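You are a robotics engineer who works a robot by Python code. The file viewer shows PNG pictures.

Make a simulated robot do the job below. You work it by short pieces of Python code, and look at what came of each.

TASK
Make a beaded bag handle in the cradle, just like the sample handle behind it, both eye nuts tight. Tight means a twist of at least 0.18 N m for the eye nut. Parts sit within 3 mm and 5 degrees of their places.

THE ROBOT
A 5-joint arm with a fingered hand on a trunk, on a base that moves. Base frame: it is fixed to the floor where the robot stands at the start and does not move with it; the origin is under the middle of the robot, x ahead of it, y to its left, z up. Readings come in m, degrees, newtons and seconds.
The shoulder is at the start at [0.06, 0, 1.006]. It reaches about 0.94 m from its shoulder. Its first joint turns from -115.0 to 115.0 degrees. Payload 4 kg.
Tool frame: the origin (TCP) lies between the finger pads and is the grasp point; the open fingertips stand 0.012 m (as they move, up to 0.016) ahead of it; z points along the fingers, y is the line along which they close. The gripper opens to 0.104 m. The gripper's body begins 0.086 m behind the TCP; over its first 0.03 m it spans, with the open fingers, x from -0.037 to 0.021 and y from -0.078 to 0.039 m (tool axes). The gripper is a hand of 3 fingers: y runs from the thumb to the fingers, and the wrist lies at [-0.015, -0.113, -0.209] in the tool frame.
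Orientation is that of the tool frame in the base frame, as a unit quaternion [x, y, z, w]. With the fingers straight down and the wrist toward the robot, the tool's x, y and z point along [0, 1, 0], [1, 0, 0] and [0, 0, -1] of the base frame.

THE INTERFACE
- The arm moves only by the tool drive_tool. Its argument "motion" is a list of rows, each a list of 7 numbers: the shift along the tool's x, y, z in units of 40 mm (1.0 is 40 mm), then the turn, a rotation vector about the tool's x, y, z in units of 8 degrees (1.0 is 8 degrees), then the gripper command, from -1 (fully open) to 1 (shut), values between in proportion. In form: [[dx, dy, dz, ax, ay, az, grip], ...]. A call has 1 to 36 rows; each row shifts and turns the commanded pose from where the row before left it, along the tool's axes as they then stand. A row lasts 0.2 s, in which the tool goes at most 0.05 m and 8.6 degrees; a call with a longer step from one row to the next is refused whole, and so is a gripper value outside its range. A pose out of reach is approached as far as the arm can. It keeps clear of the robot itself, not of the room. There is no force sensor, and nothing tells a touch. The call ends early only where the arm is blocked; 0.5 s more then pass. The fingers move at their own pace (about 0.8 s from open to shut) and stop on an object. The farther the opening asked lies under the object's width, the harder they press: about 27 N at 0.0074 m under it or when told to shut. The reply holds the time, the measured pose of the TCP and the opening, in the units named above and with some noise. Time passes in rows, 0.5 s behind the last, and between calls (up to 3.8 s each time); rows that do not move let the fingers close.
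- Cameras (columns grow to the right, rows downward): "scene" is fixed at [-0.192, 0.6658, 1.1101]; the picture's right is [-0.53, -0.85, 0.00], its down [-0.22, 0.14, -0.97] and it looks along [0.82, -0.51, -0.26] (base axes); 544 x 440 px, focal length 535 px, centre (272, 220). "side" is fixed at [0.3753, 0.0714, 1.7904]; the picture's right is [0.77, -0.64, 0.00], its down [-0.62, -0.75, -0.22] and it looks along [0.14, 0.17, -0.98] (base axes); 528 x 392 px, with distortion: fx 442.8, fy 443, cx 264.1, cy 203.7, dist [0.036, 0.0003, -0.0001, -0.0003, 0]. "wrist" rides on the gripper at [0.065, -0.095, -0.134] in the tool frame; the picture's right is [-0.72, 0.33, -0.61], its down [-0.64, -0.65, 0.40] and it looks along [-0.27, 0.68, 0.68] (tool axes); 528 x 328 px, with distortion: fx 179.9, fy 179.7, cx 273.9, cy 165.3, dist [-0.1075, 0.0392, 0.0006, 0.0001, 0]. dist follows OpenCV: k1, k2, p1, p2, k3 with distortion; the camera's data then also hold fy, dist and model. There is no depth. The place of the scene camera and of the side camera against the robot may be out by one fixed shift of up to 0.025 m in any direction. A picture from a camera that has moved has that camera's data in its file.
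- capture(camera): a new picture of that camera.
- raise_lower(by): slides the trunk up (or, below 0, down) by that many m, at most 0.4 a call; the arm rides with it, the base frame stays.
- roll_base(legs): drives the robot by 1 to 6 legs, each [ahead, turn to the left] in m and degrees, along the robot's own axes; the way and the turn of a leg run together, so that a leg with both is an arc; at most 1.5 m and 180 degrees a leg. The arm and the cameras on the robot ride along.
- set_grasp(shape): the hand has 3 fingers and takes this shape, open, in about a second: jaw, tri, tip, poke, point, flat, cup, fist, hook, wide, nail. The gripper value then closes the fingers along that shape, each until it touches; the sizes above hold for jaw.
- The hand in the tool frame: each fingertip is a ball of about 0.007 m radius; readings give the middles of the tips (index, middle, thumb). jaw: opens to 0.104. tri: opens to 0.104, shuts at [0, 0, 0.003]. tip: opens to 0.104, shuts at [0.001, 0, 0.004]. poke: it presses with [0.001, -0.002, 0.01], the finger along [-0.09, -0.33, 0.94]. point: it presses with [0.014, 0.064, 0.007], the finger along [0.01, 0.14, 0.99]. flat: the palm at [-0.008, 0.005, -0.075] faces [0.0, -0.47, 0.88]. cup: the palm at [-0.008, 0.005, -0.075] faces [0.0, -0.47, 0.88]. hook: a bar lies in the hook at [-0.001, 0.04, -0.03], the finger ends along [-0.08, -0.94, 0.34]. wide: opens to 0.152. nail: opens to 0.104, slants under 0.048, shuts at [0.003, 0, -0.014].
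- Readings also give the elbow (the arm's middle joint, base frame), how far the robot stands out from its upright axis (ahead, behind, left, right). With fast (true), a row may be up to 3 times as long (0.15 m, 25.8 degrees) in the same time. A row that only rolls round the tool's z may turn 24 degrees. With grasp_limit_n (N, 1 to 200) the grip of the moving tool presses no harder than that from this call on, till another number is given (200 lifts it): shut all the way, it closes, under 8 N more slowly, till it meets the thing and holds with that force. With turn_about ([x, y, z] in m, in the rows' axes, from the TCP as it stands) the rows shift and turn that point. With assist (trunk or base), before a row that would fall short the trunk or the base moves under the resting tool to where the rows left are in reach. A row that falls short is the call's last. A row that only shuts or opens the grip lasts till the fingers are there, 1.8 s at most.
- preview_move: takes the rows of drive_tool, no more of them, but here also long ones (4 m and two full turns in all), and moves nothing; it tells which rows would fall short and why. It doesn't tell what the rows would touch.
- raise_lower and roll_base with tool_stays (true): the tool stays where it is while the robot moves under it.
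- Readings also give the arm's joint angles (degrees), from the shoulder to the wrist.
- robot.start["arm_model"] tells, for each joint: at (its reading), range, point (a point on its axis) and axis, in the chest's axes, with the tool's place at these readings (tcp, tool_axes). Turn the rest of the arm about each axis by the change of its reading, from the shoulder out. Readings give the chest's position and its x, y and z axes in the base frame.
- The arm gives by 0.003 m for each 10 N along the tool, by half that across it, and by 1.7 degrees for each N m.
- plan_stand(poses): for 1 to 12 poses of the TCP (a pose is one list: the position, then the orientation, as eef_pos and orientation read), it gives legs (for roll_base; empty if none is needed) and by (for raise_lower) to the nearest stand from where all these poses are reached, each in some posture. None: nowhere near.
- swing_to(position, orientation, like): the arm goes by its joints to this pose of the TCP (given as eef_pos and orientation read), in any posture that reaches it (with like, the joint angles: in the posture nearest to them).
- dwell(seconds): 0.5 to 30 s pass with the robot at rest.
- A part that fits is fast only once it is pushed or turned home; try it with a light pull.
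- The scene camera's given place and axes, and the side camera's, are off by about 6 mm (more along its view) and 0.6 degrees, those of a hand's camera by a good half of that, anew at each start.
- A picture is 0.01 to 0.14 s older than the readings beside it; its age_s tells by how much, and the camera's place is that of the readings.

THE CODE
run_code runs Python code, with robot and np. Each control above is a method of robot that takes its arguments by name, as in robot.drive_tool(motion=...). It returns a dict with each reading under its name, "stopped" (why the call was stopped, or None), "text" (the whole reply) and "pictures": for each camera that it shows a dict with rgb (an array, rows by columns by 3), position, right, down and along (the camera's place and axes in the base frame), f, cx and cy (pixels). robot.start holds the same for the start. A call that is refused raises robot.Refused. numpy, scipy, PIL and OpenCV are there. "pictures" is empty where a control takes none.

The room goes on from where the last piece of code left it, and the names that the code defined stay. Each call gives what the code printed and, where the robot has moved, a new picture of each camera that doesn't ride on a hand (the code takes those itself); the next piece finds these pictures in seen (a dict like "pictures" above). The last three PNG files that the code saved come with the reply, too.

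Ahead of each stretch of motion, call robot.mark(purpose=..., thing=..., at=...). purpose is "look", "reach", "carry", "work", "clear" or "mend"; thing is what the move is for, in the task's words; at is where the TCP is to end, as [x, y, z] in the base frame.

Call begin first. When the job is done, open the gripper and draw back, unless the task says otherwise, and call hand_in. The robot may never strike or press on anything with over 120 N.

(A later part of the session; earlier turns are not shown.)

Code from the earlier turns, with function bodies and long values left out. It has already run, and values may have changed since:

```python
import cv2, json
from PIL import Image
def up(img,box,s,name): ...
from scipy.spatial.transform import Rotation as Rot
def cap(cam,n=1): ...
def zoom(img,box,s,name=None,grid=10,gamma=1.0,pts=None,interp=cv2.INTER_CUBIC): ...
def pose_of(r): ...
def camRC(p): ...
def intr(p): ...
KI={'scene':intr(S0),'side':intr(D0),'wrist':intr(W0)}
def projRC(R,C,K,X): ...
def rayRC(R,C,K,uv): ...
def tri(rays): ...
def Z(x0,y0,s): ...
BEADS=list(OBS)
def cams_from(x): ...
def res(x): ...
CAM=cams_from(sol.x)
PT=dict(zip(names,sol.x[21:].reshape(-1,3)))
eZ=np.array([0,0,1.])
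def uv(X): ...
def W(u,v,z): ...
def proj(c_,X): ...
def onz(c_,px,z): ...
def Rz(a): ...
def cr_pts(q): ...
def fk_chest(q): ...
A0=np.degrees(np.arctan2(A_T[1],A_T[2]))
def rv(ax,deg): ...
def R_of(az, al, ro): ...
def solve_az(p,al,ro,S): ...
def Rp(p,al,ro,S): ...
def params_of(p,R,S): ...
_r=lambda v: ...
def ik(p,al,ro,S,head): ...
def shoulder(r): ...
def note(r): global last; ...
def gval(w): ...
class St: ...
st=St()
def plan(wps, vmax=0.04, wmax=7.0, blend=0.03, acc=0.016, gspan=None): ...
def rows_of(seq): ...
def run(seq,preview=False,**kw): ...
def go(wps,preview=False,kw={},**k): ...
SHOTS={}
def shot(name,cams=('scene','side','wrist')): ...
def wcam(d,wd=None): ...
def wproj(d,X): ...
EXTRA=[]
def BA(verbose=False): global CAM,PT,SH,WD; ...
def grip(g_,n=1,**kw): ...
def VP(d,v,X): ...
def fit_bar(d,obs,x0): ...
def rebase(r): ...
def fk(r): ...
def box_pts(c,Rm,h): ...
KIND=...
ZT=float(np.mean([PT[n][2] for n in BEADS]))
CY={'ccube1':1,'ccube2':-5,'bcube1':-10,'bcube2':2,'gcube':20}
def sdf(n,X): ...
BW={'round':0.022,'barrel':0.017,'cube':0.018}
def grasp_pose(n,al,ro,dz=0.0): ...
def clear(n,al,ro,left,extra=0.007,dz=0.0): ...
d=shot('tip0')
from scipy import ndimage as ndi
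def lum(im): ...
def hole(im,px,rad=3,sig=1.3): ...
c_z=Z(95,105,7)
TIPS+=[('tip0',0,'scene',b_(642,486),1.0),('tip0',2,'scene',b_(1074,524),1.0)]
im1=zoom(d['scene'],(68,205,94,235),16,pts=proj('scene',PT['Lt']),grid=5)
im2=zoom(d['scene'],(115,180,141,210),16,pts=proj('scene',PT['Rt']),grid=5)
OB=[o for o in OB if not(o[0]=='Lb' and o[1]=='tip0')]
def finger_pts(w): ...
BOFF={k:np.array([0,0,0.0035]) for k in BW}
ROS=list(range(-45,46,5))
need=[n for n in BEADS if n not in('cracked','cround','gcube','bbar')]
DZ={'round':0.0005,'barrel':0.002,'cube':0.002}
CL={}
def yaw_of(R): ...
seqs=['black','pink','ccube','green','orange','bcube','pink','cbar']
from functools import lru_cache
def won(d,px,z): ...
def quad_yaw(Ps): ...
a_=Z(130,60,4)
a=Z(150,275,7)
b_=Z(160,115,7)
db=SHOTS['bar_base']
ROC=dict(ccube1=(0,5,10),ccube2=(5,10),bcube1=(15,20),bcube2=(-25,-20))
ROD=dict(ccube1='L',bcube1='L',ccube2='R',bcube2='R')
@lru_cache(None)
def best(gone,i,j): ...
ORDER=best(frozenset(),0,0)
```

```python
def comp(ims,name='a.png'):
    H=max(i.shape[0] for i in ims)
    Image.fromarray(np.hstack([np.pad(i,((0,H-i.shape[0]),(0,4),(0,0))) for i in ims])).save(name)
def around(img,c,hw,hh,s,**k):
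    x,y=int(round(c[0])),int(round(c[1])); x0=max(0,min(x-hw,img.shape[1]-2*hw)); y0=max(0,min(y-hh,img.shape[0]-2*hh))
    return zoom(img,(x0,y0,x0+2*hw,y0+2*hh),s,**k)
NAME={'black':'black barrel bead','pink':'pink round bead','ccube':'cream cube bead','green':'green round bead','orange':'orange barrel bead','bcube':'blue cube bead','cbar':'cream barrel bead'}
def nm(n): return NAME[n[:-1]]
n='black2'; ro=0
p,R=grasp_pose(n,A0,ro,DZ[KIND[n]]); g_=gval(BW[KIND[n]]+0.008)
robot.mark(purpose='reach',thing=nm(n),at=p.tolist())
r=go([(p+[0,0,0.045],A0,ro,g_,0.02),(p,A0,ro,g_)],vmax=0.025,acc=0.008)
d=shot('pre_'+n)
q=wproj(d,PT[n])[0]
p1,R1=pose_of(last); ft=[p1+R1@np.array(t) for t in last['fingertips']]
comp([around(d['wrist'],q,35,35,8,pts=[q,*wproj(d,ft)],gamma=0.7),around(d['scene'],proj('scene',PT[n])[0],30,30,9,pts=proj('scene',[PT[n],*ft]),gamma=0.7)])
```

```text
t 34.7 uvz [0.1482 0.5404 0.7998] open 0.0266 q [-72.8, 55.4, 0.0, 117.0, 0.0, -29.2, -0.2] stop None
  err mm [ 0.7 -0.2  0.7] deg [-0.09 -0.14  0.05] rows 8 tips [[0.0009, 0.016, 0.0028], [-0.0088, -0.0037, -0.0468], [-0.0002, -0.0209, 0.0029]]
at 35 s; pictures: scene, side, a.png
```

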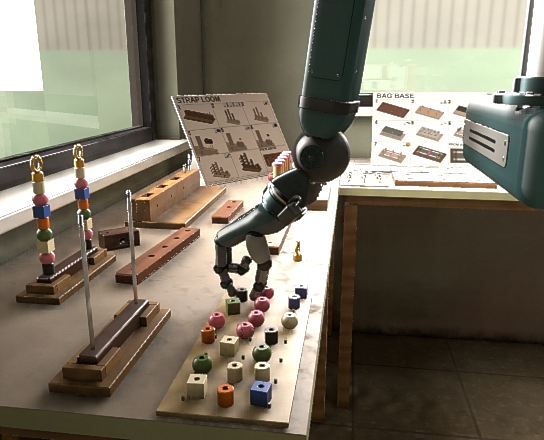

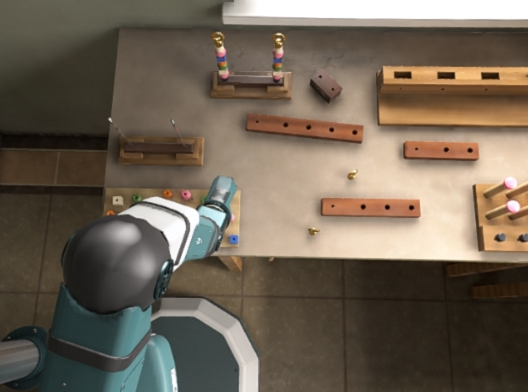

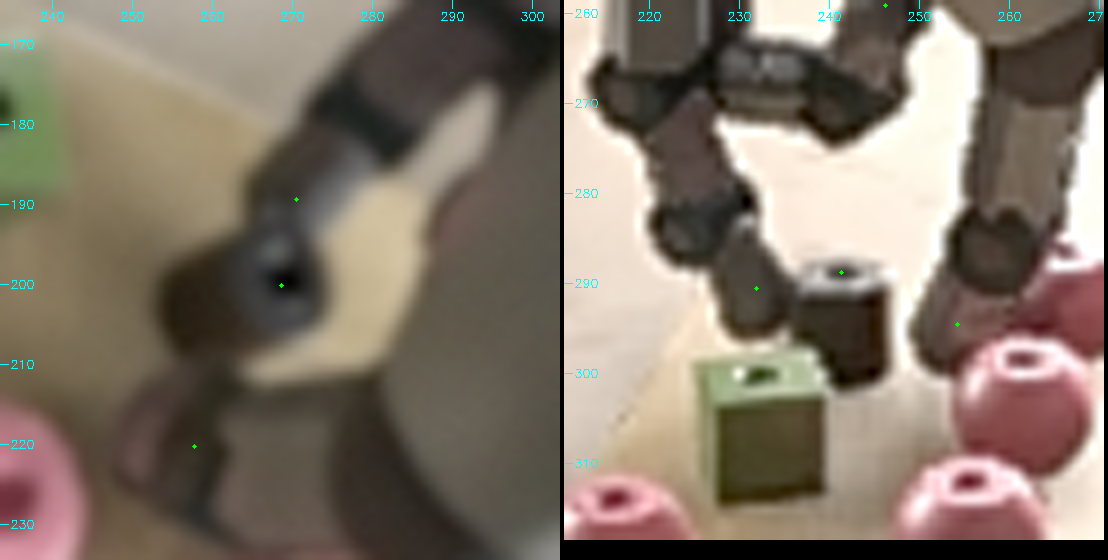

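```python
r=grip(1.0,grasp_limit_n=5)
d0=shot('grip_'+n)
def hover_path(rod,ro,boff,gap=0.005,al=A0):
    c=PT[rod+'t']+[0,0,0.009+gap]; p=c.copy()
    for i in range(3): R=Rp(p,al,ro,st.S); p=c-R@boff
    q=uv(st.p); t=uv(p)
    return p,[(st.p+[0,0,0.035],al,ro,1.0,0.015),(W(0.35*q[0]+0.65*t[0],min(0.605,0.4*q[1]+0.6*t[1]),t[2]+0.025),al,ro,1.0,0.04),(p+[0,0,0.012],al,ro,1.0,0.015),(p,al,ro,1.0)]
p,wps=hover_path('R',ro,BOFF['barrel']+[0,0,0.002])
robot.mark(purpose='carry',thing=nm(n),at=(p-[0,0,0.03]).tolist())
r=go(wps,vmax=0.04,acc=0.01)
d=shot('hov_'+n)
def rodpts(rod,zs=(0,-0.01,-0.02,-0.03,-0.04,-0.05,-0.06)): return np.array([PT[rod+'t']+[0,0,z] for z in zs])
comp([around(d0['wrist'],(265,203),25,25,8,gamma=0.7),around(d['wrist'],(250,208),40,30,8,pts=wproj(d,rodpts('R')),gamma=0.7)],'a.png')
comp([around(d['scene'],proj('scene',PT['Rt'])[0]-[0,10],28,28,10,pts=proj('scene',rodpts('R',(0,0.005,0.014,0.023))),gamma=0.7),around(d['side'],proj('side',PT['Rt'])[0],20,20,12,pts=proj('side',rodpts('R',(0,0.023))),gamma=0.7)],'b.png')
```

```text
t 36.0 uvz [0.1482 0.5403 0.8001] open 0.014 q [-72.8, 55.3, 0.0, 117.0, 0.0, -29.2, -0.2] stop None
  err mm [ 0.7 -0.3  1. ] tips [[0.0014, 0.0122, 0.0043], [-0.0089, -0.0025, -0.0513], [-0.0003, -0.0137, 0.0041]]
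t 38.9 uvz [0.0535 0.6672 0.9864] open 0.0141 q [-84.8, 37.3, 0.0, 102.3, 0.0, 3.2, -0.1] stop None
  err mm [-1.4  0.7 -0.3] deg [ 0.14 -0.07 -0.02] rows 12 tips [[0.0014, 0.0122, 0.0043], [-0.0095, -0.0024, -0.0566], [0.0009, -0.0127, 0.0029]]
at 39 s; pictures: scene, side, a.png, b.png
```

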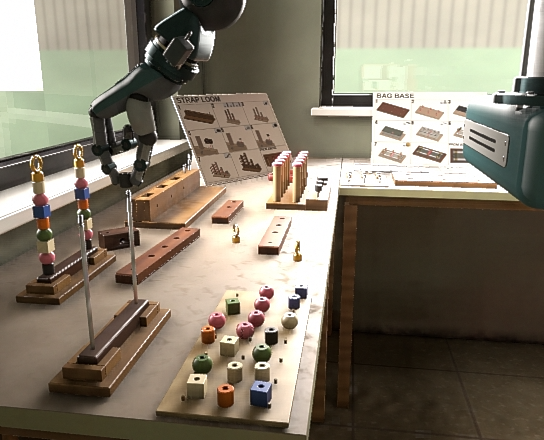

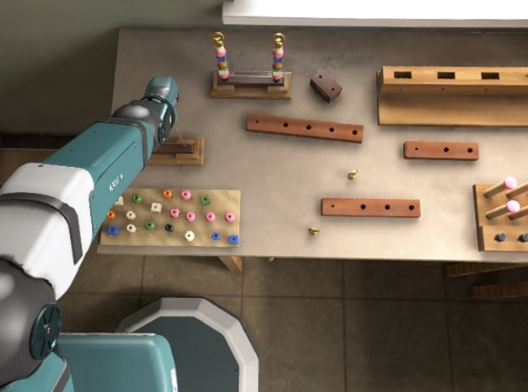

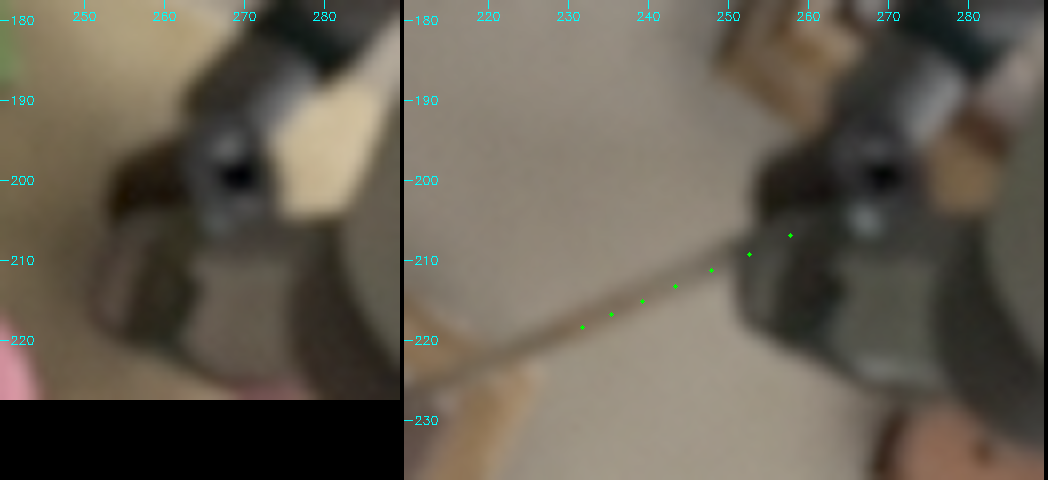

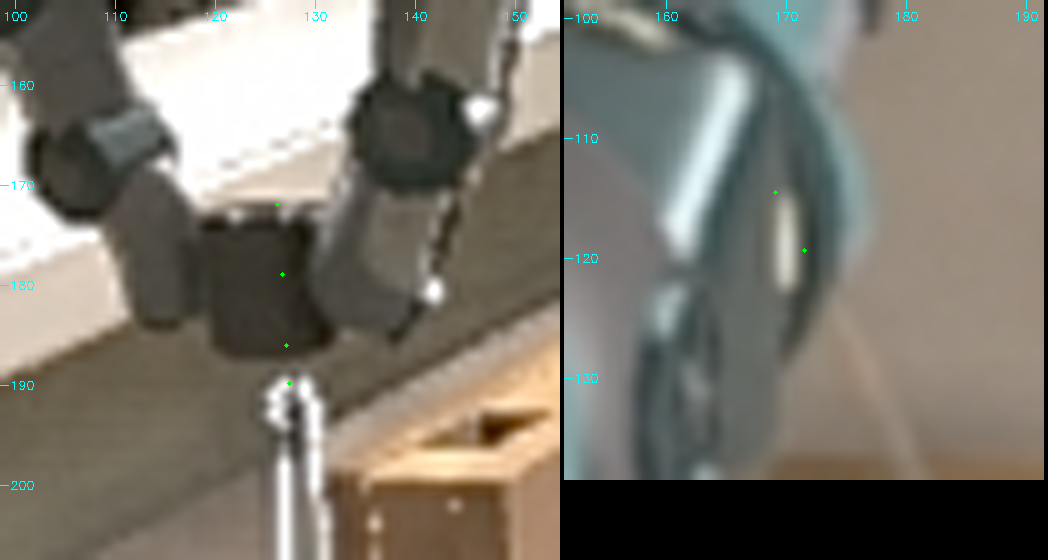

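```python
def lat(d,v,rod):
    C=wcam(d)[1] if v=='wrist' else CAM[v][1]; h=PT[rod+'t']-C; h[2]=0; h/=np.linalg.norm(h)
    return np.array([h[1],-h[0],0])
def rect(d,v,rod,z1=0.035,z0=-0.07,hw=0.02,sx=10,sz=5):
    s=lat(d,v,rod); xs=(np.arange(int(2*hw*1000*sx))+.5)/sx/1000-hw; zs=z1-(np.arange(int((z1-z0)*1000*sz))+.5)/sz/1000
    X=PT[rod+'t']+xs[None,:,None]*s+zs[:,None,None]*eZ
    m=VP(d,v,X.reshape(-1,3)).reshape(len(zs),len(xs),2).astype(np.float32)
    return cv2.remap(d[v].astype(np.float32),m[...,0],m[...,1],cv2.INTER_CUBIC),xs*1000,zs*1000
def deco(im,xs,zs,marks=()):
    lo,hi=np.percentile(im,[0.5,90]); im=np.clip((im-lo*0.8)/(hi*1.15-lo*0.8),0,1)**0.7*255; im=im.astype(np.uint8).copy()
    X=lambda x:int(round(np.interp(x,xs,np.arange(len(xs))))); Y=lambda z:int(round(np.interp(-z,-zs,np.arange(len(zs)))))
    for x in range(int(xs[0]),int(xs[-1])+1):
        l=10 if x%5==0 else 4
        cv2.line(im,(X(x),0),(X(x),l),(0,255,255),1); cv2.line(im,(X(x),im.shape[0]-l),(X(x),im.shape[0]),(0,255,255),1)
    im[::8,X(0)]=(0,255,0); im[1::8,X(0)]=(0,255,0)
    for z in range(-100,100,10):
        if zs[-1]<z<zs[0]: cv2.line(im,(0,Y(z)),(6,Y(z)),(0,255,255),1); cv2.putText(im,str(z),(8,Y(z)+4),0,0.35,(0,255,255),1)
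    for x,z in marks: cv2.circle(im,(X(x),Y(z)),2,(255,0,0),-1)
    return im
def sym_centre(im,xs,zs,za,zb,half,rng=4,x0=0):
    pr=im[(zs<=za)&(zs>=zb)]; g_=np.abs(np.gradient(pr,axis=1)).sum(2).mean(0)
    cs=np.arange(x0-rng,x0+rng,0.05); sc=[np.interp(c-half,xs,g_)*np.interp(c+half,xs,g_) for c in cs]
    return float(cs[int(np.argmax(sc))])
def look(d,rod,name='a.png',z1=0.035):
    A_=rect(d,'scene',rod,z1=z1,z0=z1-0.075,sz=7); B_=rect(d,'wrist',rod,z1=z1,z0=z1-0.13,sz=4)
    rs=sym_centre(*A_,-20,-38,2.5); rw=[sym_centre(*B_,a,a-20,2.6) for a in(-15,-35,-55,-75)]
    print('rod scene',round(rs,2),'rod wrist',np.round(rw,2))
    comp([deco(*A_,marks=[(rs,-29)]),deco(*B_,marks=[(x,z) for x,z in zip(rw,(-25,-45,-65,-85))])],name)
    return rs,rw
def offset(d,rod,es,ew):
    M=np.array([lat(d,'scene',rod)[:2],lat(d,'wrist',rod)[:2]]); e=np.r_[np.linalg.solve(M,np.array([es,ew])/1000),0]
    print('bead-rod uv mm',np.round(uv(e)*1000,2)); return e
look(d,'R'); print(uv(lat(d,'scene','R')),uv(lat(d,'wrist','R')))
```

```text
rod scene 1.25 rod wrist [-0.95 -0.75 -0.75 -0.65]
[ 0.40091174 -0.91611668  0.        ] [ 0.76742465 -0.64113915  0.        ]
at 39 s; pictures: a.png
```

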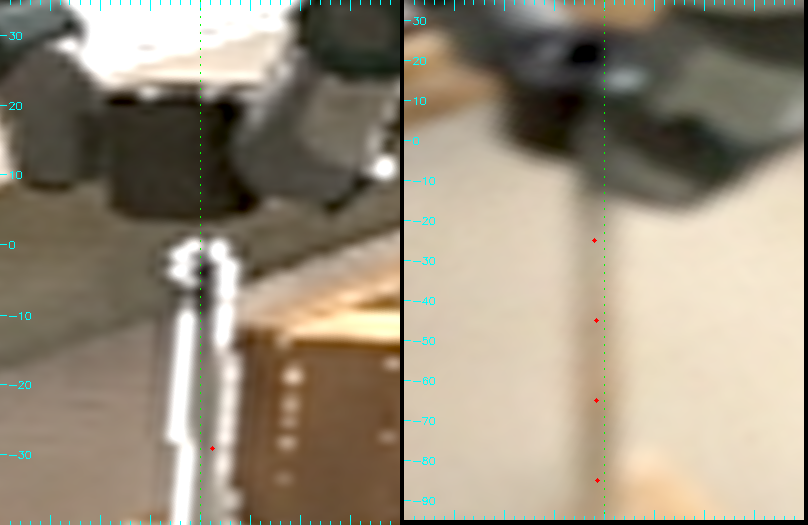

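```python
pts=[*wproj(d,[PT[k] for k in('Lt','Lb','Rb','ring1')]),*wproj(d,[PT[k] for k in BEADS])]
zoom(d['wrist'],(20,60,300,328),4.5,'a.png',gamma=0.9,pts=pts,grid=20)
```

```text
at 39 s; pictures: a.png
```

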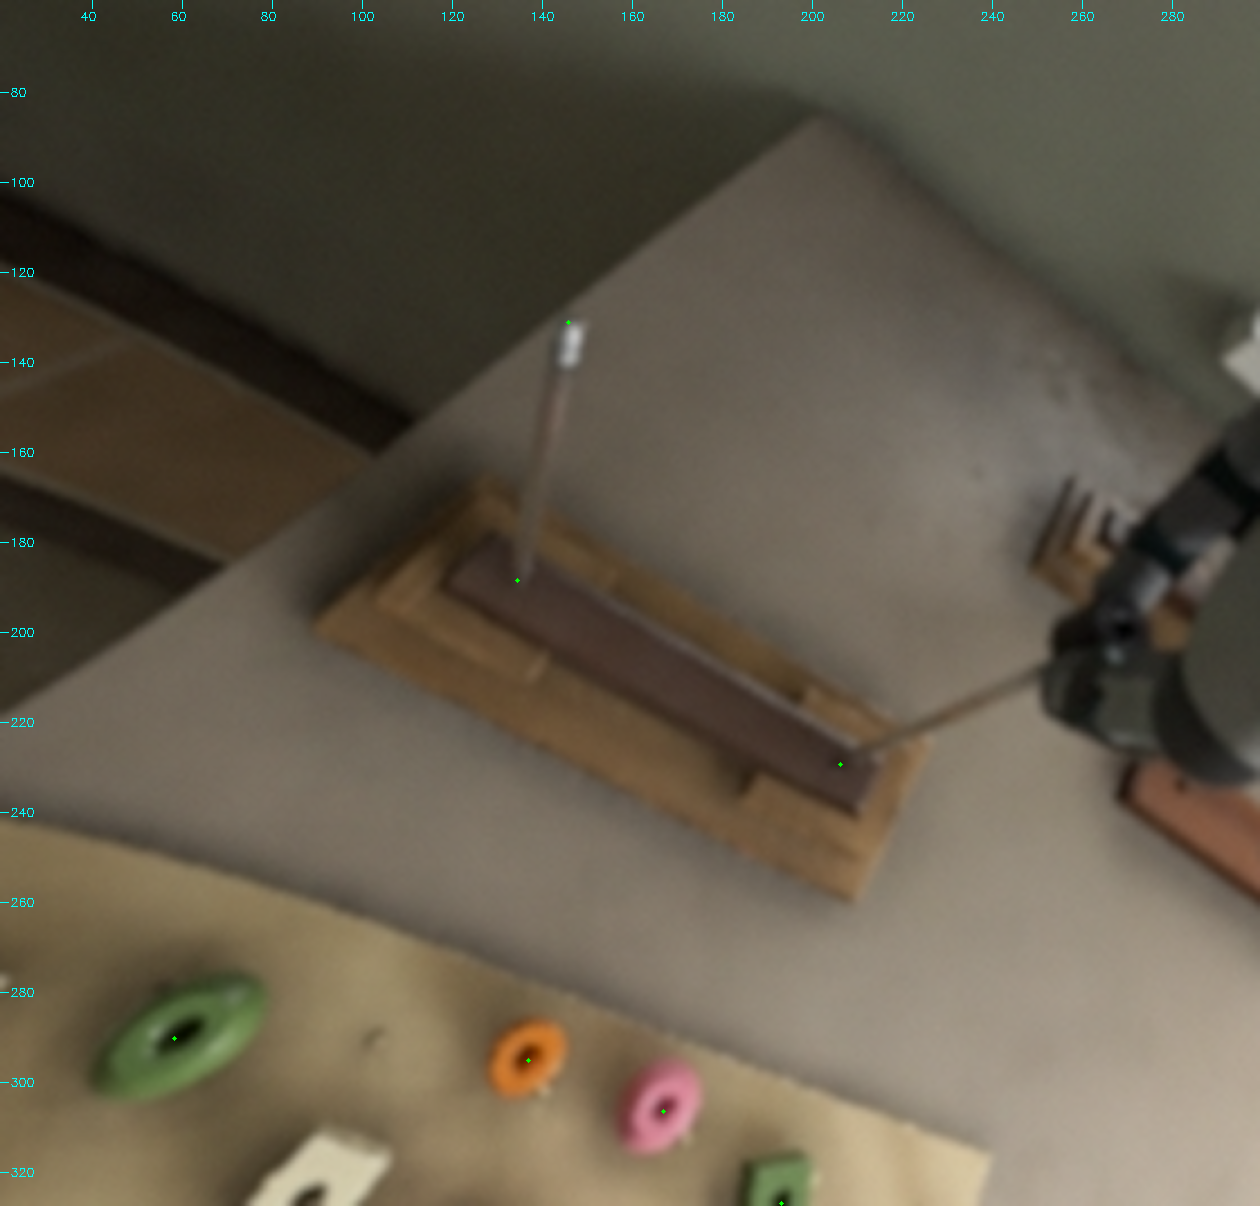

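```python
for k in ('green1','orange2','pinkA'):
    q=wproj(d,PT[k])[0]; h_=hole(d['wrist'],q,sig=1.8); print(k,np.round(h_-q,1)); OB.append((k,'hov_black2',h_,0.5))
im1=around(d['wrist'],wproj(d,PT['Lt'])[0],14,14,16,pts=wproj(d,rodpts('L',(0,-.01,-.02))),gamma=0.8,grid=5)
im2=around(d['wrist'],wproj(d,PT['Lb'])[0],14,14,16,pts=wproj(d,rodpts('L',(-.154,-.14,-.13))),gamma=0.6,grid=5)
im3=around(d['wrist'],wproj(d,PT['Rb'])[0],14,14,16,pts=wproj(d,rodpts('R',(-.154,-.14,-.13))),gamma=0.6,grid=5)
comp([im1,im2,im3]); print(wproj(d,[PT[k] for k in('Lt','Lb','Rb')]))
# rod centre lines in the clear scene picture
dt=SHOTS['tip0']; ims=[]
for rod in 'LR':
    A_=rect(dt,'scene',rod,z1=0.01,z0=-0.16,hw=0.01,sx=12,sz=4); ims.append(deco(*A_))
    A_=rect(dt,'side',rod,z1=0.02,z0=-0.16,hw=0.01,sx=12,sz=4); ims.append(deco(*A_))
comp(ims,'b.png')
```

```text
green1 [ 2.3 -1.3]
orange2 [-0.4 -0.8]
pinkA [ 0.3 -0.7]
[[145.80378973 131.1850726 ]
 [134.56557718 188.42538232]
 [206.20741828 229.47915358]]
at 39 s; pictures: a.png, b.png
```

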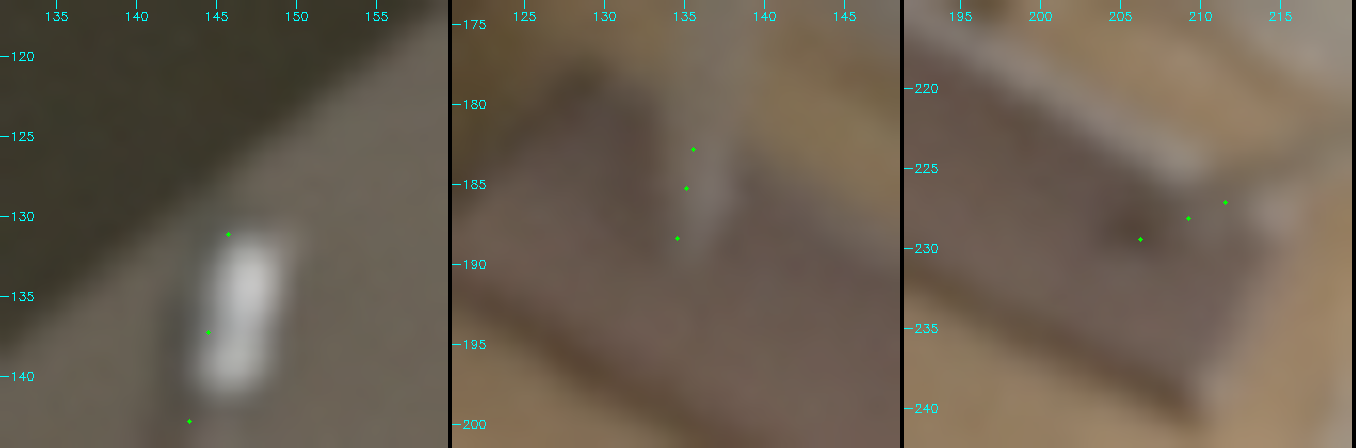

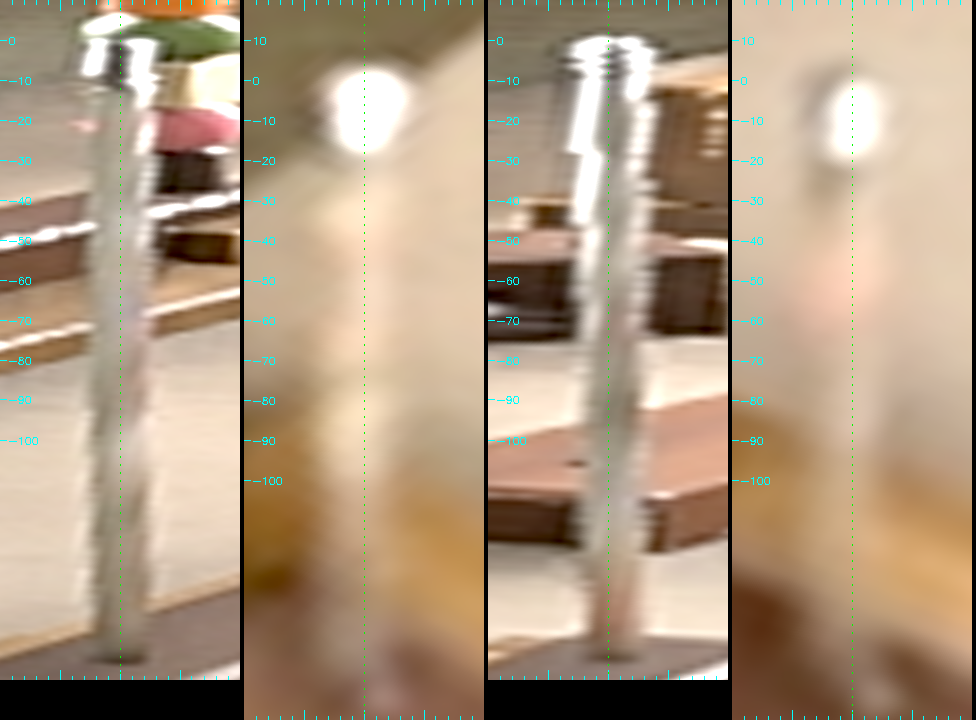

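```python
OB+=[('Lt','hov_black2',np.array([146.7,131.9]),0.6),('Lb','hov_black2',np.array([135.2,188.3]),0.6),('Rb','hov_black2',np.array([206.3,228.7]),0.5)]
OB+=[('Rm','hov_black2',wproj(d,PT['Rt']+lat(d,'wrist','R')*-0.00085-[0,0,0.03])[0],0.3),('Rm2','scene',proj('scene',PT['Rt']+lat(d,'scene','R')*0.0003-[0,0,0.07])[0],0.15),('Lm2','scene',proj('scene',PT['Lt']+lat(d,'scene','L')*0.00005-[0,0,0.08])[0],0.15)]
PT.update(Rm=PT['Rt']-[0,0,0.03],Rm2=PT['Rt']-[0,0,0.07],Lm2=PT['Lt']-[0,0,0.08])
EXTRA.append(lambda P_:np.r_[(P_('Rm')-P_('Rt'))[:2],(P_('Rm2')-P_('Rt'))[:2],(P_('Lm2')-P_('Lt'))[:2]]/0.0001)
OB+=[('bh','hov_black2',np.array([269.0,199.2]),0.4),('bh','scene',proj('scene',PT['Rt']+lat(d,'scene','R')*-0.0018+[0,0,0.0224])[0],0.3)]
PT['bh']=PT['Rt']+[0,0,0.022]
BA()
for k in ('Lt','Rt','bh'): print(k,np.round(uv(PT[k]),4),np.round(BA.sd[k],4))
print(np.round(uv(PT['bh']-PT['Rt'])*1000,2))
pp,RR=SH[1]['hov_black2']; print('pose corr',np.round(uv(pp-pose_of(d['r'])[0])*1000,2),np.degrees(Rot.from_matrix(RR@pose_of(d['r'])[1].T).as_rotvec()),'bead in tool',np.round(RR.T@(PT['bh']-pp)*1000,2))
for k,v,px,s in OB:
    if v=='hov_black2' or k=='bh': print(k,v,np.round(projRC(*SH[0][v],PT[k])[0]-px,2))
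```

```text
cost 33.4 [ 0.0131  0.0054 -0.0009 -0.0003 -0.0002 -0.0004 -0.0064  0.0092 -0.0015
  0.0007 -0.0009  0.0018  0.0018  0.0004  0.0004  0.0018 -0.0009 -0.
  0.0018  0.003   0.0017]
Lt [-0.0688  0.6668  0.9669] [0.0009 0.0008 0.0008]
Rt [0.0546 0.6664 0.9669] [0.0009 0.0007 0.0008]
bh [0.0527 0.6675 0.9896] [0.0012 0.0008 0.0009]
[-1.95  1.1  22.69]
pose corr [ 0.05 -0.26  0.36] [-0.03869697  0.05103089  0.00151026] bead in tool [ 0.88  0.51 -2.84]
green1 hov_black2 [-0.4  -0.11]
orange2 hov_black2 [ 0.6  -0.01]
pinkA hov_black2 [ 0.01 -0.08]
Lt hov_black2 [-0.25 -0.33]
Lb hov_black2 [ 0.08 -0.08]
Rb hov_black2 [-0.12  0.43]
Rm hov_black2 [0.12 0.29]
bh hov_black2 [ 0.06 -0.24]
bh scene [0.16 0.06]
at 39 s; pictures: none, as the robot has not moved
```

```python
def nudge(du,dv,dz,n=2,**kw):
    p=st.p.copy(); seq=[(p+W(du,dv,dz)/1000*(i+1)/n,st.al,st.ro,st.g) for i in range(n)]
    return run(seq,**kw)
r=nudge(1.95,-1.1,-2,n=1)
d=shot('hov2_'+n); look(d,'R'); print(np.round(uv(pose_of(r)[0]+pose_of(r)[1]@np.array([0.88,0.51,-2.84])/1000-PT['Rt'])*1000,2))
```

```text
t 39.4 uvz [0.0566 0.666  0.9844] open 0.0141 q [-84.6, 37.4, 0.0, 102.4, 0.0, 2.9, -0.3] stop None
  err mm [-0.2  0.6 -0.3] deg [ 0.18 -0.18  0.33] rows 1 tips [[0.0014, 0.0122, 0.0043], [-0.0095, -0.0024, -0.0566], [0.0009, -0.0127, 0.0029]]
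rod scene 1.15 rod wrist [0.15 0.05 0.15 0.05]
[ 1.09  0.2  20.33]
at 39 s; pictures: scene, side, a.png
```

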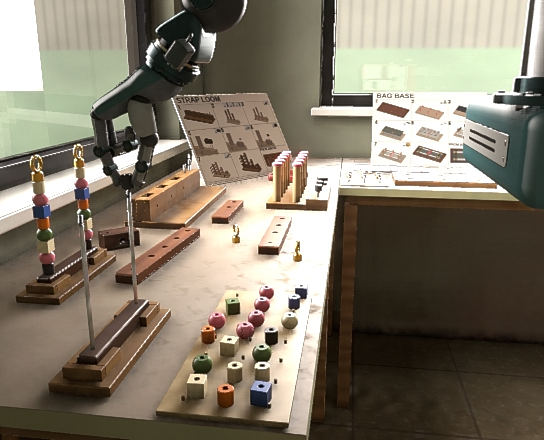

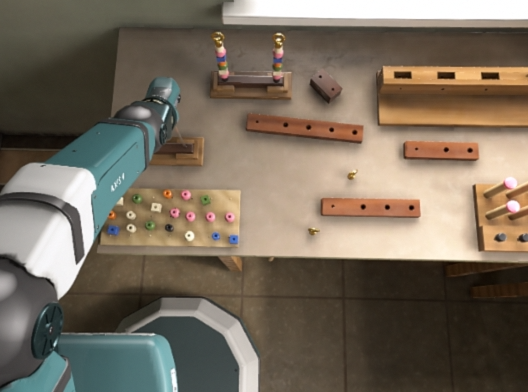

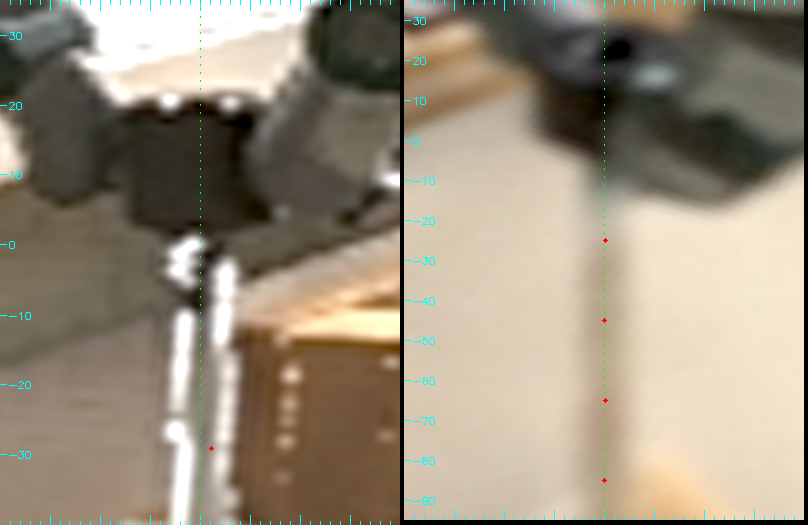

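```python
r=nudge(-1.2,-0.4,-0.5,n=1)
d=shot('hov3_'+n); look(d,'R'); print(np.round(uv(pose_of(r)[0]+pose_of(r)[1]@np.array([0.88,0.51,-2.84])/1000-PT['Rt'])*1000,2))
```

```text
t 40.0 uvz [0.055  0.6665 0.9833] open 0.0141 q [-84.7, 37.4, 0.0, 102.6, 0.0, 2.8, -0.2] stop None
  err mm [-0.5  1.6 -0.9] deg [ 0.14 -0.07  0.22] rows 1 tips [[0.0014, 0.0122, 0.0043], [-0.0095, -0.0024, -0.0566], [0.0009, -0.0127, 0.0029]]
rod scene 1.15 rod wrist [-0.1  -0.15  0.15 -0.15]
[-0.43  0.74 19.23]
at 40 s; pictures: scene, side, a.png
```

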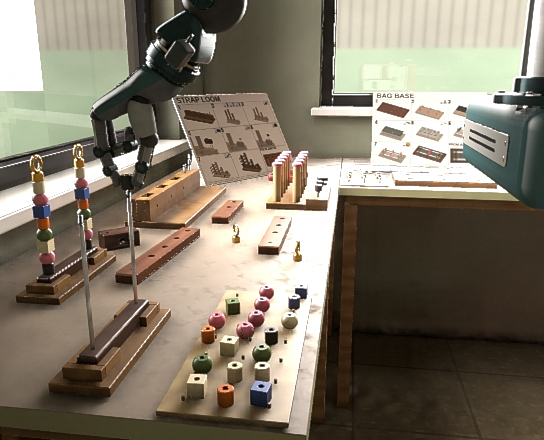

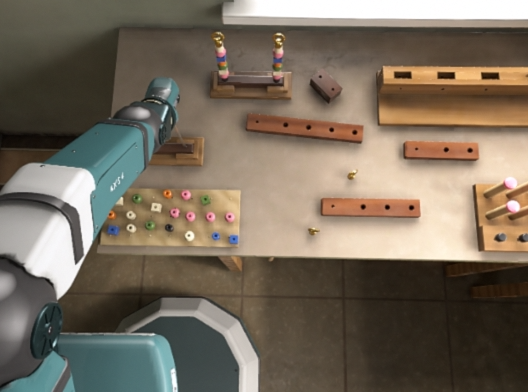

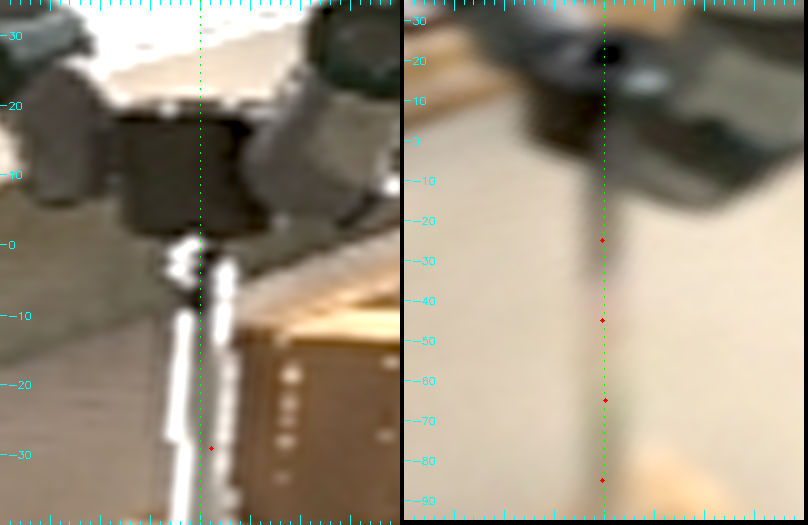

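```python
robot.mark(purpose='carry',thing=nm(n),at=(st.p-[0,0,0.025]).tolist())
p=st.p.copy(); c_=W(-0.2,-0.7,0)/1000
r=run([(p+c_+[0,0,z/1000],st.al,st.ro,1.0) for z in(-0.5,-2.5,-5,-8)])
d=shot('in_'+n); look(d,'R'); print(np.round(uv(pose_of(r)[0]+pose_of(r)[1]@np.array([0.88,0.51,-2.84])/1000-PT['Rt'])*1000,2))
```

```text
t 41.2 uvz [0.0552 0.6644 0.9769] open 0.0141 q [-84.7, 38.1, 0.0, 102.7, 0.0, 1.9, -0.2] stop None
  err mm [-0.2  0.1  0.7] deg [ 0.14 -0.07  0.2 ] rows 4 tips [[0.0014, 0.0122, 0.0043], [-0.0095, -0.0024, -0.0566], [0.0009, -0.0127, 0.0029]]
rod scene 1.1 rod wrist [-0.75 -0.55 -0.55 -0.55]
[-0.3  -1.4  12.83]
at 41 s; pictures: scene, side, a.png
```

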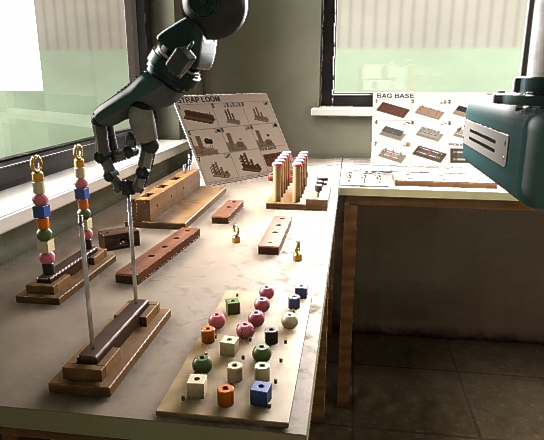

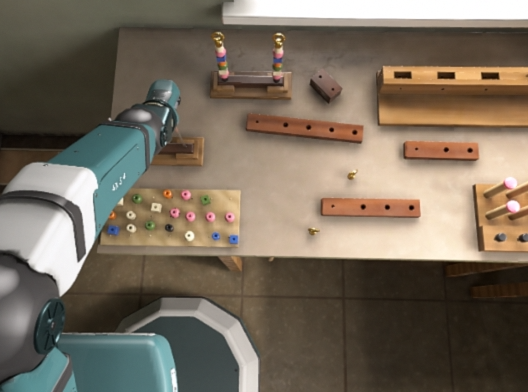

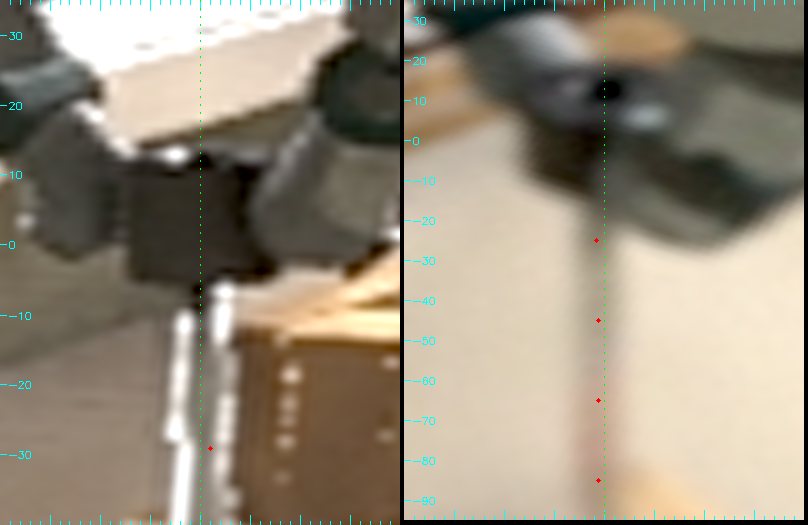

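```python
p=st.p.copy()
r=run([(p+[0,0,z/1000],st.al,st.ro,1.0) for z in(-5,-12,-18)])
d=shot('thru_'+n); look(d,'R',z1=0.025)
around(d['wrist'],(262,203),28,20,14,name='b.png',gamma=0.7,pts=wproj(d,rodpts('R',(0,-0.005,-0.04,-0.05))))
```

```text
t 42.2 uvz [0.0548 0.6645 0.959 ] open 0.0141 q [-84.7, 40.3, 0.0, 102.5, 0.0, -0.1, -0.2] stop None
  err mm [-0.5  0.2  0.8] deg [ 0.14 -0.07  0.2 ] rows 3 tips [[0.0014, 0.0122, 0.0043], [-0.0095, -0.0024, -0.0566], [0.0009, -0.0127, 0.0029]]
rod scene 0.45 rod wrist [-4.   -0.15  0.15  0.05]
at 42 s; pictures: scene, side, a.png, b.png
```

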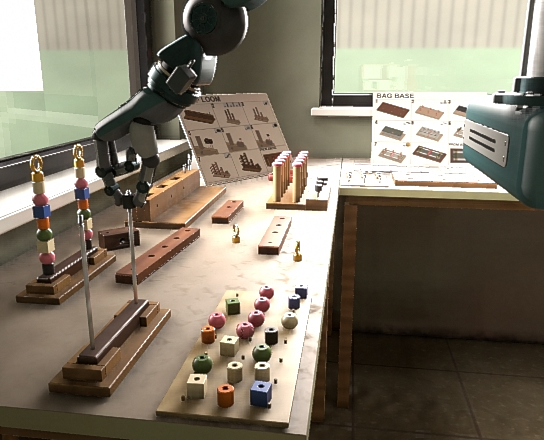

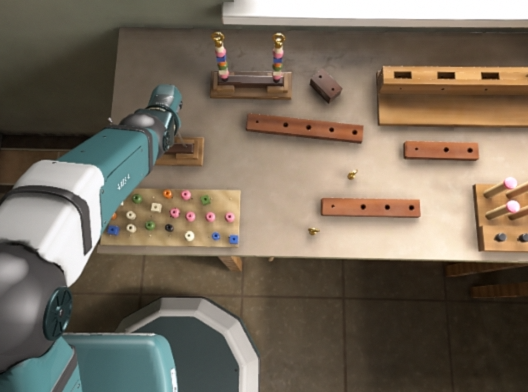

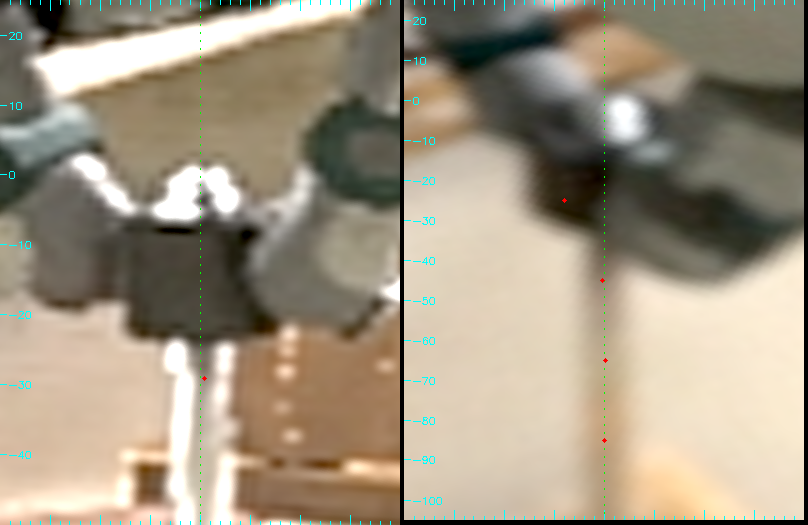

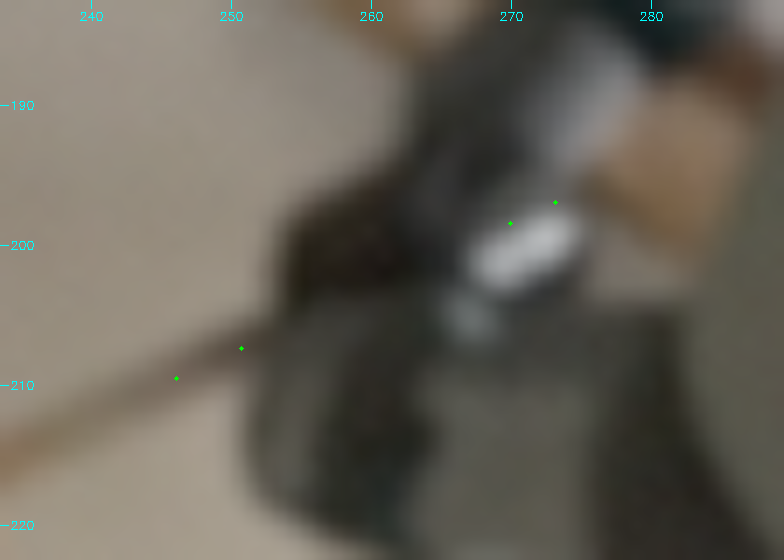

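```python
BW['barrel']=0.016
BOFF={k:np.array([0.0005,-0.001,0.0035]) for k in BW}
def release(n,w=None):
    robot.mark(purpose='clear',thing=nm(n),at=(st.p+[0,0,0.035]).tolist())
    return grip(gval(w or BW[KIND[n]]+0.008))
def to_bead(n,ro,extra=0.006,show=True):
    p,R=grasp_pose(n,A0,ro,DZ[KIND[n]]); g_=gval(BW[KIND[n]]+extra); q=uv(st.p); t=uv(p)
    robot.mark(purpose='reach',thing=nm(n),at=p.tolist())
    wps=[(W(q[0],q[1],1.0),st.al,st.ro,st.g,0.012),(W(0.7*q[0]+0.3*t[0],0.59,1.0),A0,0.7*st.ro+0.3*ro,g_,0.04),(p+[0,0,0.05],A0,ro,g_,0.025),(p,A0,ro,g_)]
    r=go(wps,vmax=0.04,acc=0.009)
    d=shot('pre_'+n); q=wproj(d,PT[n])[0]; h_=hole(d['wrist'],q,sig=1.6)
    e=pose_of(r)[1].T@(won(d,h_,PT[n][2])-PT[n]); print('hole',np.round(h_,1),'off tool mm',np.round(e*1000,1))
    if show: comp([around(d['wrist'],q,35,30,7,pts=[q,(*h_,(255,0,0))],gamma=0.7),around(d['scene'],proj('scene',PT[n])[0],30,26,8,pts=proj('scene',PT[n]),gamma=0.7),zoom(d['scene'],(65,180,150,365),420/185,gamma=0.8,grid=0)])
    return d
CAL={'R':(uv(st.p),st.ro)}
release('black2')
n='black1'; ro=-25
d=to_bead(n,ro)
```

```text
t 43.7 uvz [0.0549 0.6644 0.9589] open 0.0229 q [-84.7, 40.3, 0.0, 102.6, 0.0, -0.1, -0.2] stop None
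  err mm [-0.5  0.2  0.7] tips [[0.0001, 0.0189, 0.0042], [-0.0089, -0.0037, -0.051], [0.0003, -0.02, 0.0027]]
t 47.0 uvz [0.0244 0.4796 0.7995] open 0.0224 q [-88.8, 53.2, 0.0, 130.3, 0.0, -40.5, -24.9] stop None
  err mm [-1.1 -0.   0.6] deg [-0.03 -0.06 -0.04] rows 14 tips [[-0.0008, 0.0176, 0.0041], [-0.0081, -0.0041, -0.0472], [0.0003, -0.02, 0.0027]]
hole [270.1 203.3] off tool mm [ 2.   1.8 -0.6]
at 47 s; pictures: scene, side, a.png
```

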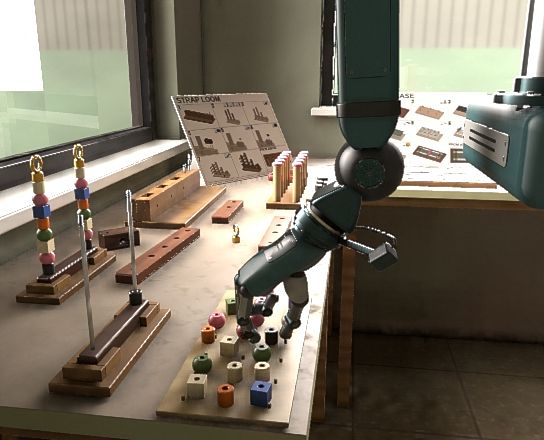

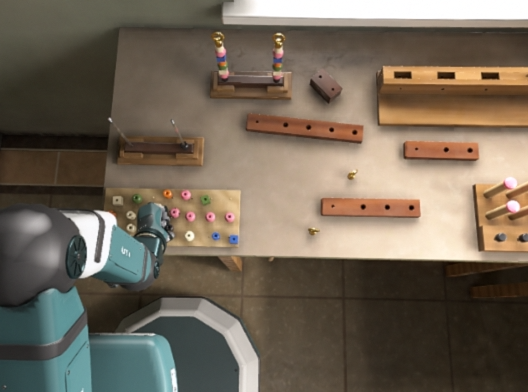

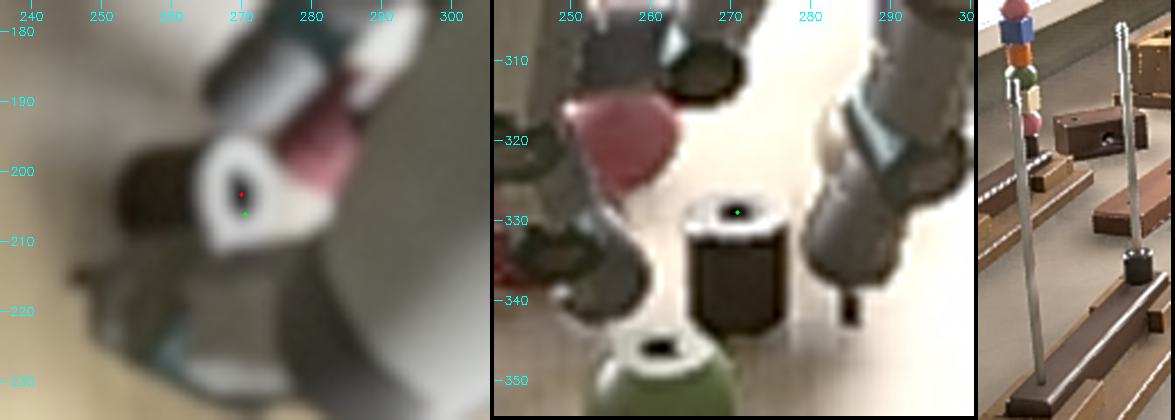

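```python
def bead_in_tool(d,h_,n):
    # bead centre in the tool frame from its hole's pixel, its height taken from the commanded pose
    p,R=pose_of(d['r']); pc,Rc=d['cmd']
    X=won(d,h_,PT[n][2]-(pc[2]+0.0005-p[2])); return R.T@(X-[0,0,0.009]-p)
print(np.round(bead_in_tool(d,(270.1,203.3),'black1')*1000,1), np.round(bead_in_tool(SHOTS['pre_black2'],(269.0,199.2),'black2')*1000,1))
p1,R1=pose_of(last); print(np.round(st.R.T@(PT['black1']-[0,0,.009]-st.p)*1000,1))
print(np.round(wproj(SHOTS['pre_black2'],PT['black2']),1))
```

```text
[2.1 0.6 5.6] [0.6 1.1 6.1]
[ 1.  -0.9  5.4]
[[268.4 200.1]]
at 47 s; pictures: none, as the robot has not moved
```

```python
CMDOFF={'R':W(0.2,-1.0,0)/1000,'L':W(0.2,-1.0,0)/1000}
def pinch(n,dx=0,dy=0,force=5):
    p=st.p+st.R@np.array([dx,dy,0])/1000; p[2]=st.p[2]
    seq=[(p,st.al,st.ro,st.g)] if abs(dx)+abs(dy)>0 else []
    r=run(seq+[(p,st.al,st.ro,1.0)],grasp_limit_n=force)
    d=shot('grip_'+n); q=wproj(d,pose_of(r)[0]+pose_of(r)[1]@np.array([0.0007,0,0.0035+DZ[KIND[n]]])+[0,0,0.009])[0]
    h_=hole(d['wrist'],q,rad=4,sig=1.6); b=bead_in_tool(d,h_,n); print('hole',np.round(h_,1),'bead in tool',np.round(b*1000,1))
    st.b=b; st.h=h_; return d
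def hole_xz(d,rod,h_):
    s=lat(d,'wrist',rod); R,C=wcam(d); v=rayRC(R,C,KI['wrist'],h_)[0]; nrm=np.cross(eZ,s)
    X=C+v*((PT[rod+'t']-C)@nrm)/(v@nrm)-PT[rod+'t']; return X@s*1000,X[2]*1000
def look2(d,rod,z1=0.035,name='a.png',extra=[]):
    h_=hole(d['wrist'],st.h,rad=3,sig=1.6); hx,hz=hole_xz(d,rod,h_)
    A_=rect(d,'scene',rod,z1=z1,z0=z1-0.06,sz=8); B_=rect(d,'wrist',rod,z1=z1,z0=z1-0.096,sz=5)
    rw=[sym_centre(*B_,a,a-15,2.6,rng=3) for a in(-15,-30,-45)]
    print('hole px',np.round(h_,1),'hole lateral',round(hx,2),'z',round(hz,1),'rod wrist',np.round(rw,2),'ew',round(hx-np.median(rw),2))
    comp([deco(*A_),deco(*B_,marks=[(x,z) for x,z in zip(rw,(-22,-37,-52))]+[(hx,hz)])]+extra,name)
def carry(n,rod,gap=0.004):
    p,wps=hover_path(rod,st.ro,st.b,gap); wps=[wps[0]]+[(w[0]+CMDOFF[rod],*w[1:]) for w in wps[1:]]
    robot.mark(purpose='carry',thing=nm(n),at=(p-[0,0,0.026]).tolist())
    r=go(wps,vmax=0.04,acc=0.009)
    d=shot('hov_'+n); look2(d,rod,extra=[around(SHOTS['grip_'+n]['wrist'],(266,203),22,30,8,gamma=0.7,pts=[st.h],grid=0)]); return d
d=pinch(n,dx=1.4)
d=carry(n,'L')
```

```text
t 47.9 uvz [0.0226 0.4799 0.8001] open 0.0113 q [-89.0, 53.1, 0.0, 130.4, 0.0, -40.5, -24.8] stop None
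  err mm [-1.6  0.7  1.2] deg [-0.16  0.14 -0.12] rows 2 tips [[0.0007, 0.0131, 0.0049], [-0.0081, -0.0041, -0.0472], [-0.0013, -0.0163, 0.0029]]
hole [271.2 202.7] bead in tool [-1.3 -0.5  6.5]
t 50.8 uvz [-0.0722  0.6663  0.987 ] open 0.0133 q [-98.1, 38.0, 0.0, 100.3, 0.0, 4.7, -24.9] stop None
  err mm [-0.6  1.3  1.2] deg [-0.13  0.07 -0.12] rows 13 tips [[0.0013, 0.0133, 0.0039], [-0.0085, -0.0047, -0.053], [0.0003, -0.0145, 0.0029]]
hole px [271.2 201.9] hole lateral -2.25 z 23.0 rod wrist [-1.25 -0.75 -1.3 ] ew -1.0
at 51 s; pictures: scene, side, a.png
```

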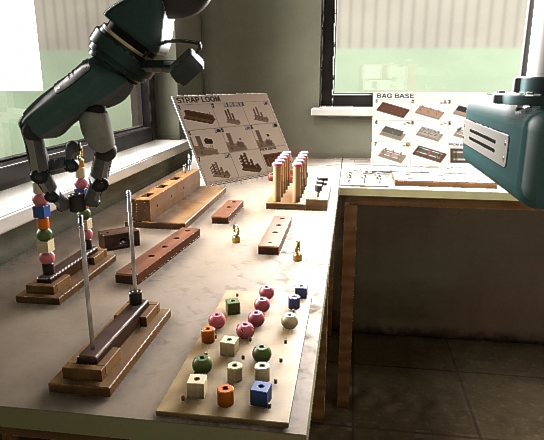

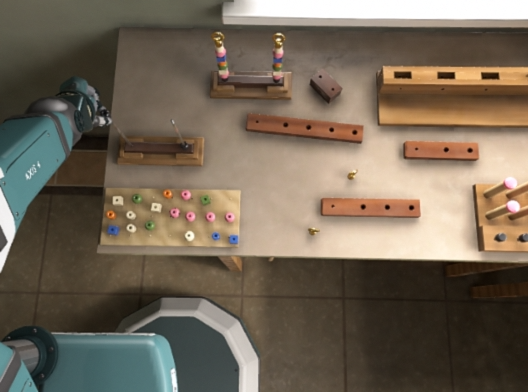

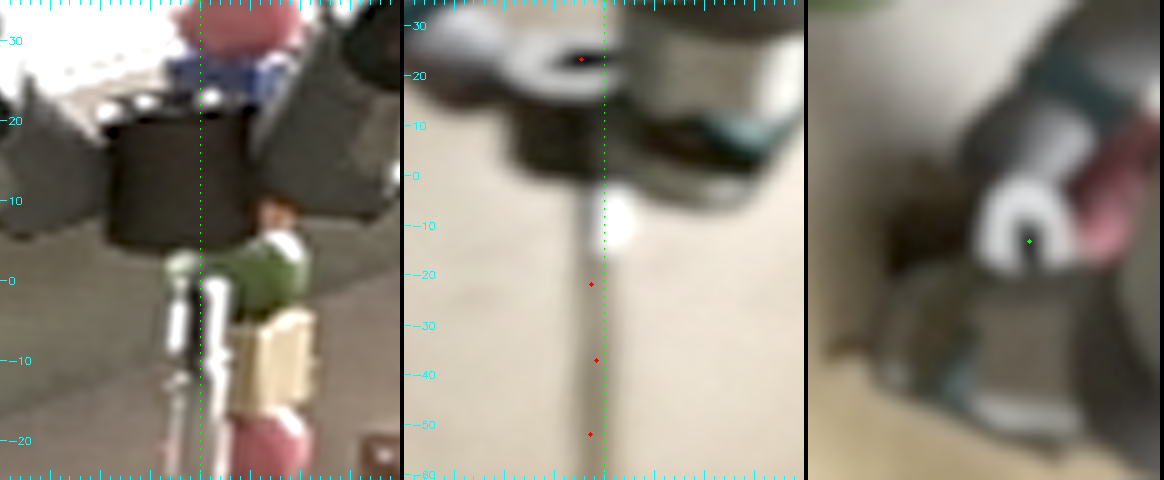

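```python
e=offset(d,'L',-1.6,-1.85); print(uv(lat(d,'wrist','L')))
q=-uv(e)*1000
r=nudge(q[0],q[1],-1.5,n=1)
d=shot('hov2_'+n); look2(d,'L',extra=[around(d['side'],proj('side',PT['Lt'])[0],14,18,13,pts=proj('side',rodpts('L',(0,0.021))),gamma=0.7,grid=0)])
```

```text
bead-rod uv mm [-1.62  0.94  0.  ]
[ 0.93522071 -0.35406527  0.        ]
t 51.3 uvz [-0.0713  0.6658  0.9857] open 0.0133 q [-98.1, 38.0, 0.0, 100.5, 0.0, 4.3, -24.9] stop None
  err mm [-1.3  1.7  1.4] deg [ 0.05  0.04 -0.08] rows 1 tips [[0.0013, 0.0133, 0.0039], [-0.0085, -0.0047, -0.053], [0.0003, -0.0145, 0.0029]]
hole px [271.2 201.9] hole lateral -2.2 z 23.1 rod wrist [-2.35 -2.25 -1.65] ew 0.05
at 51 s; pictures: scene, side, a.png
```

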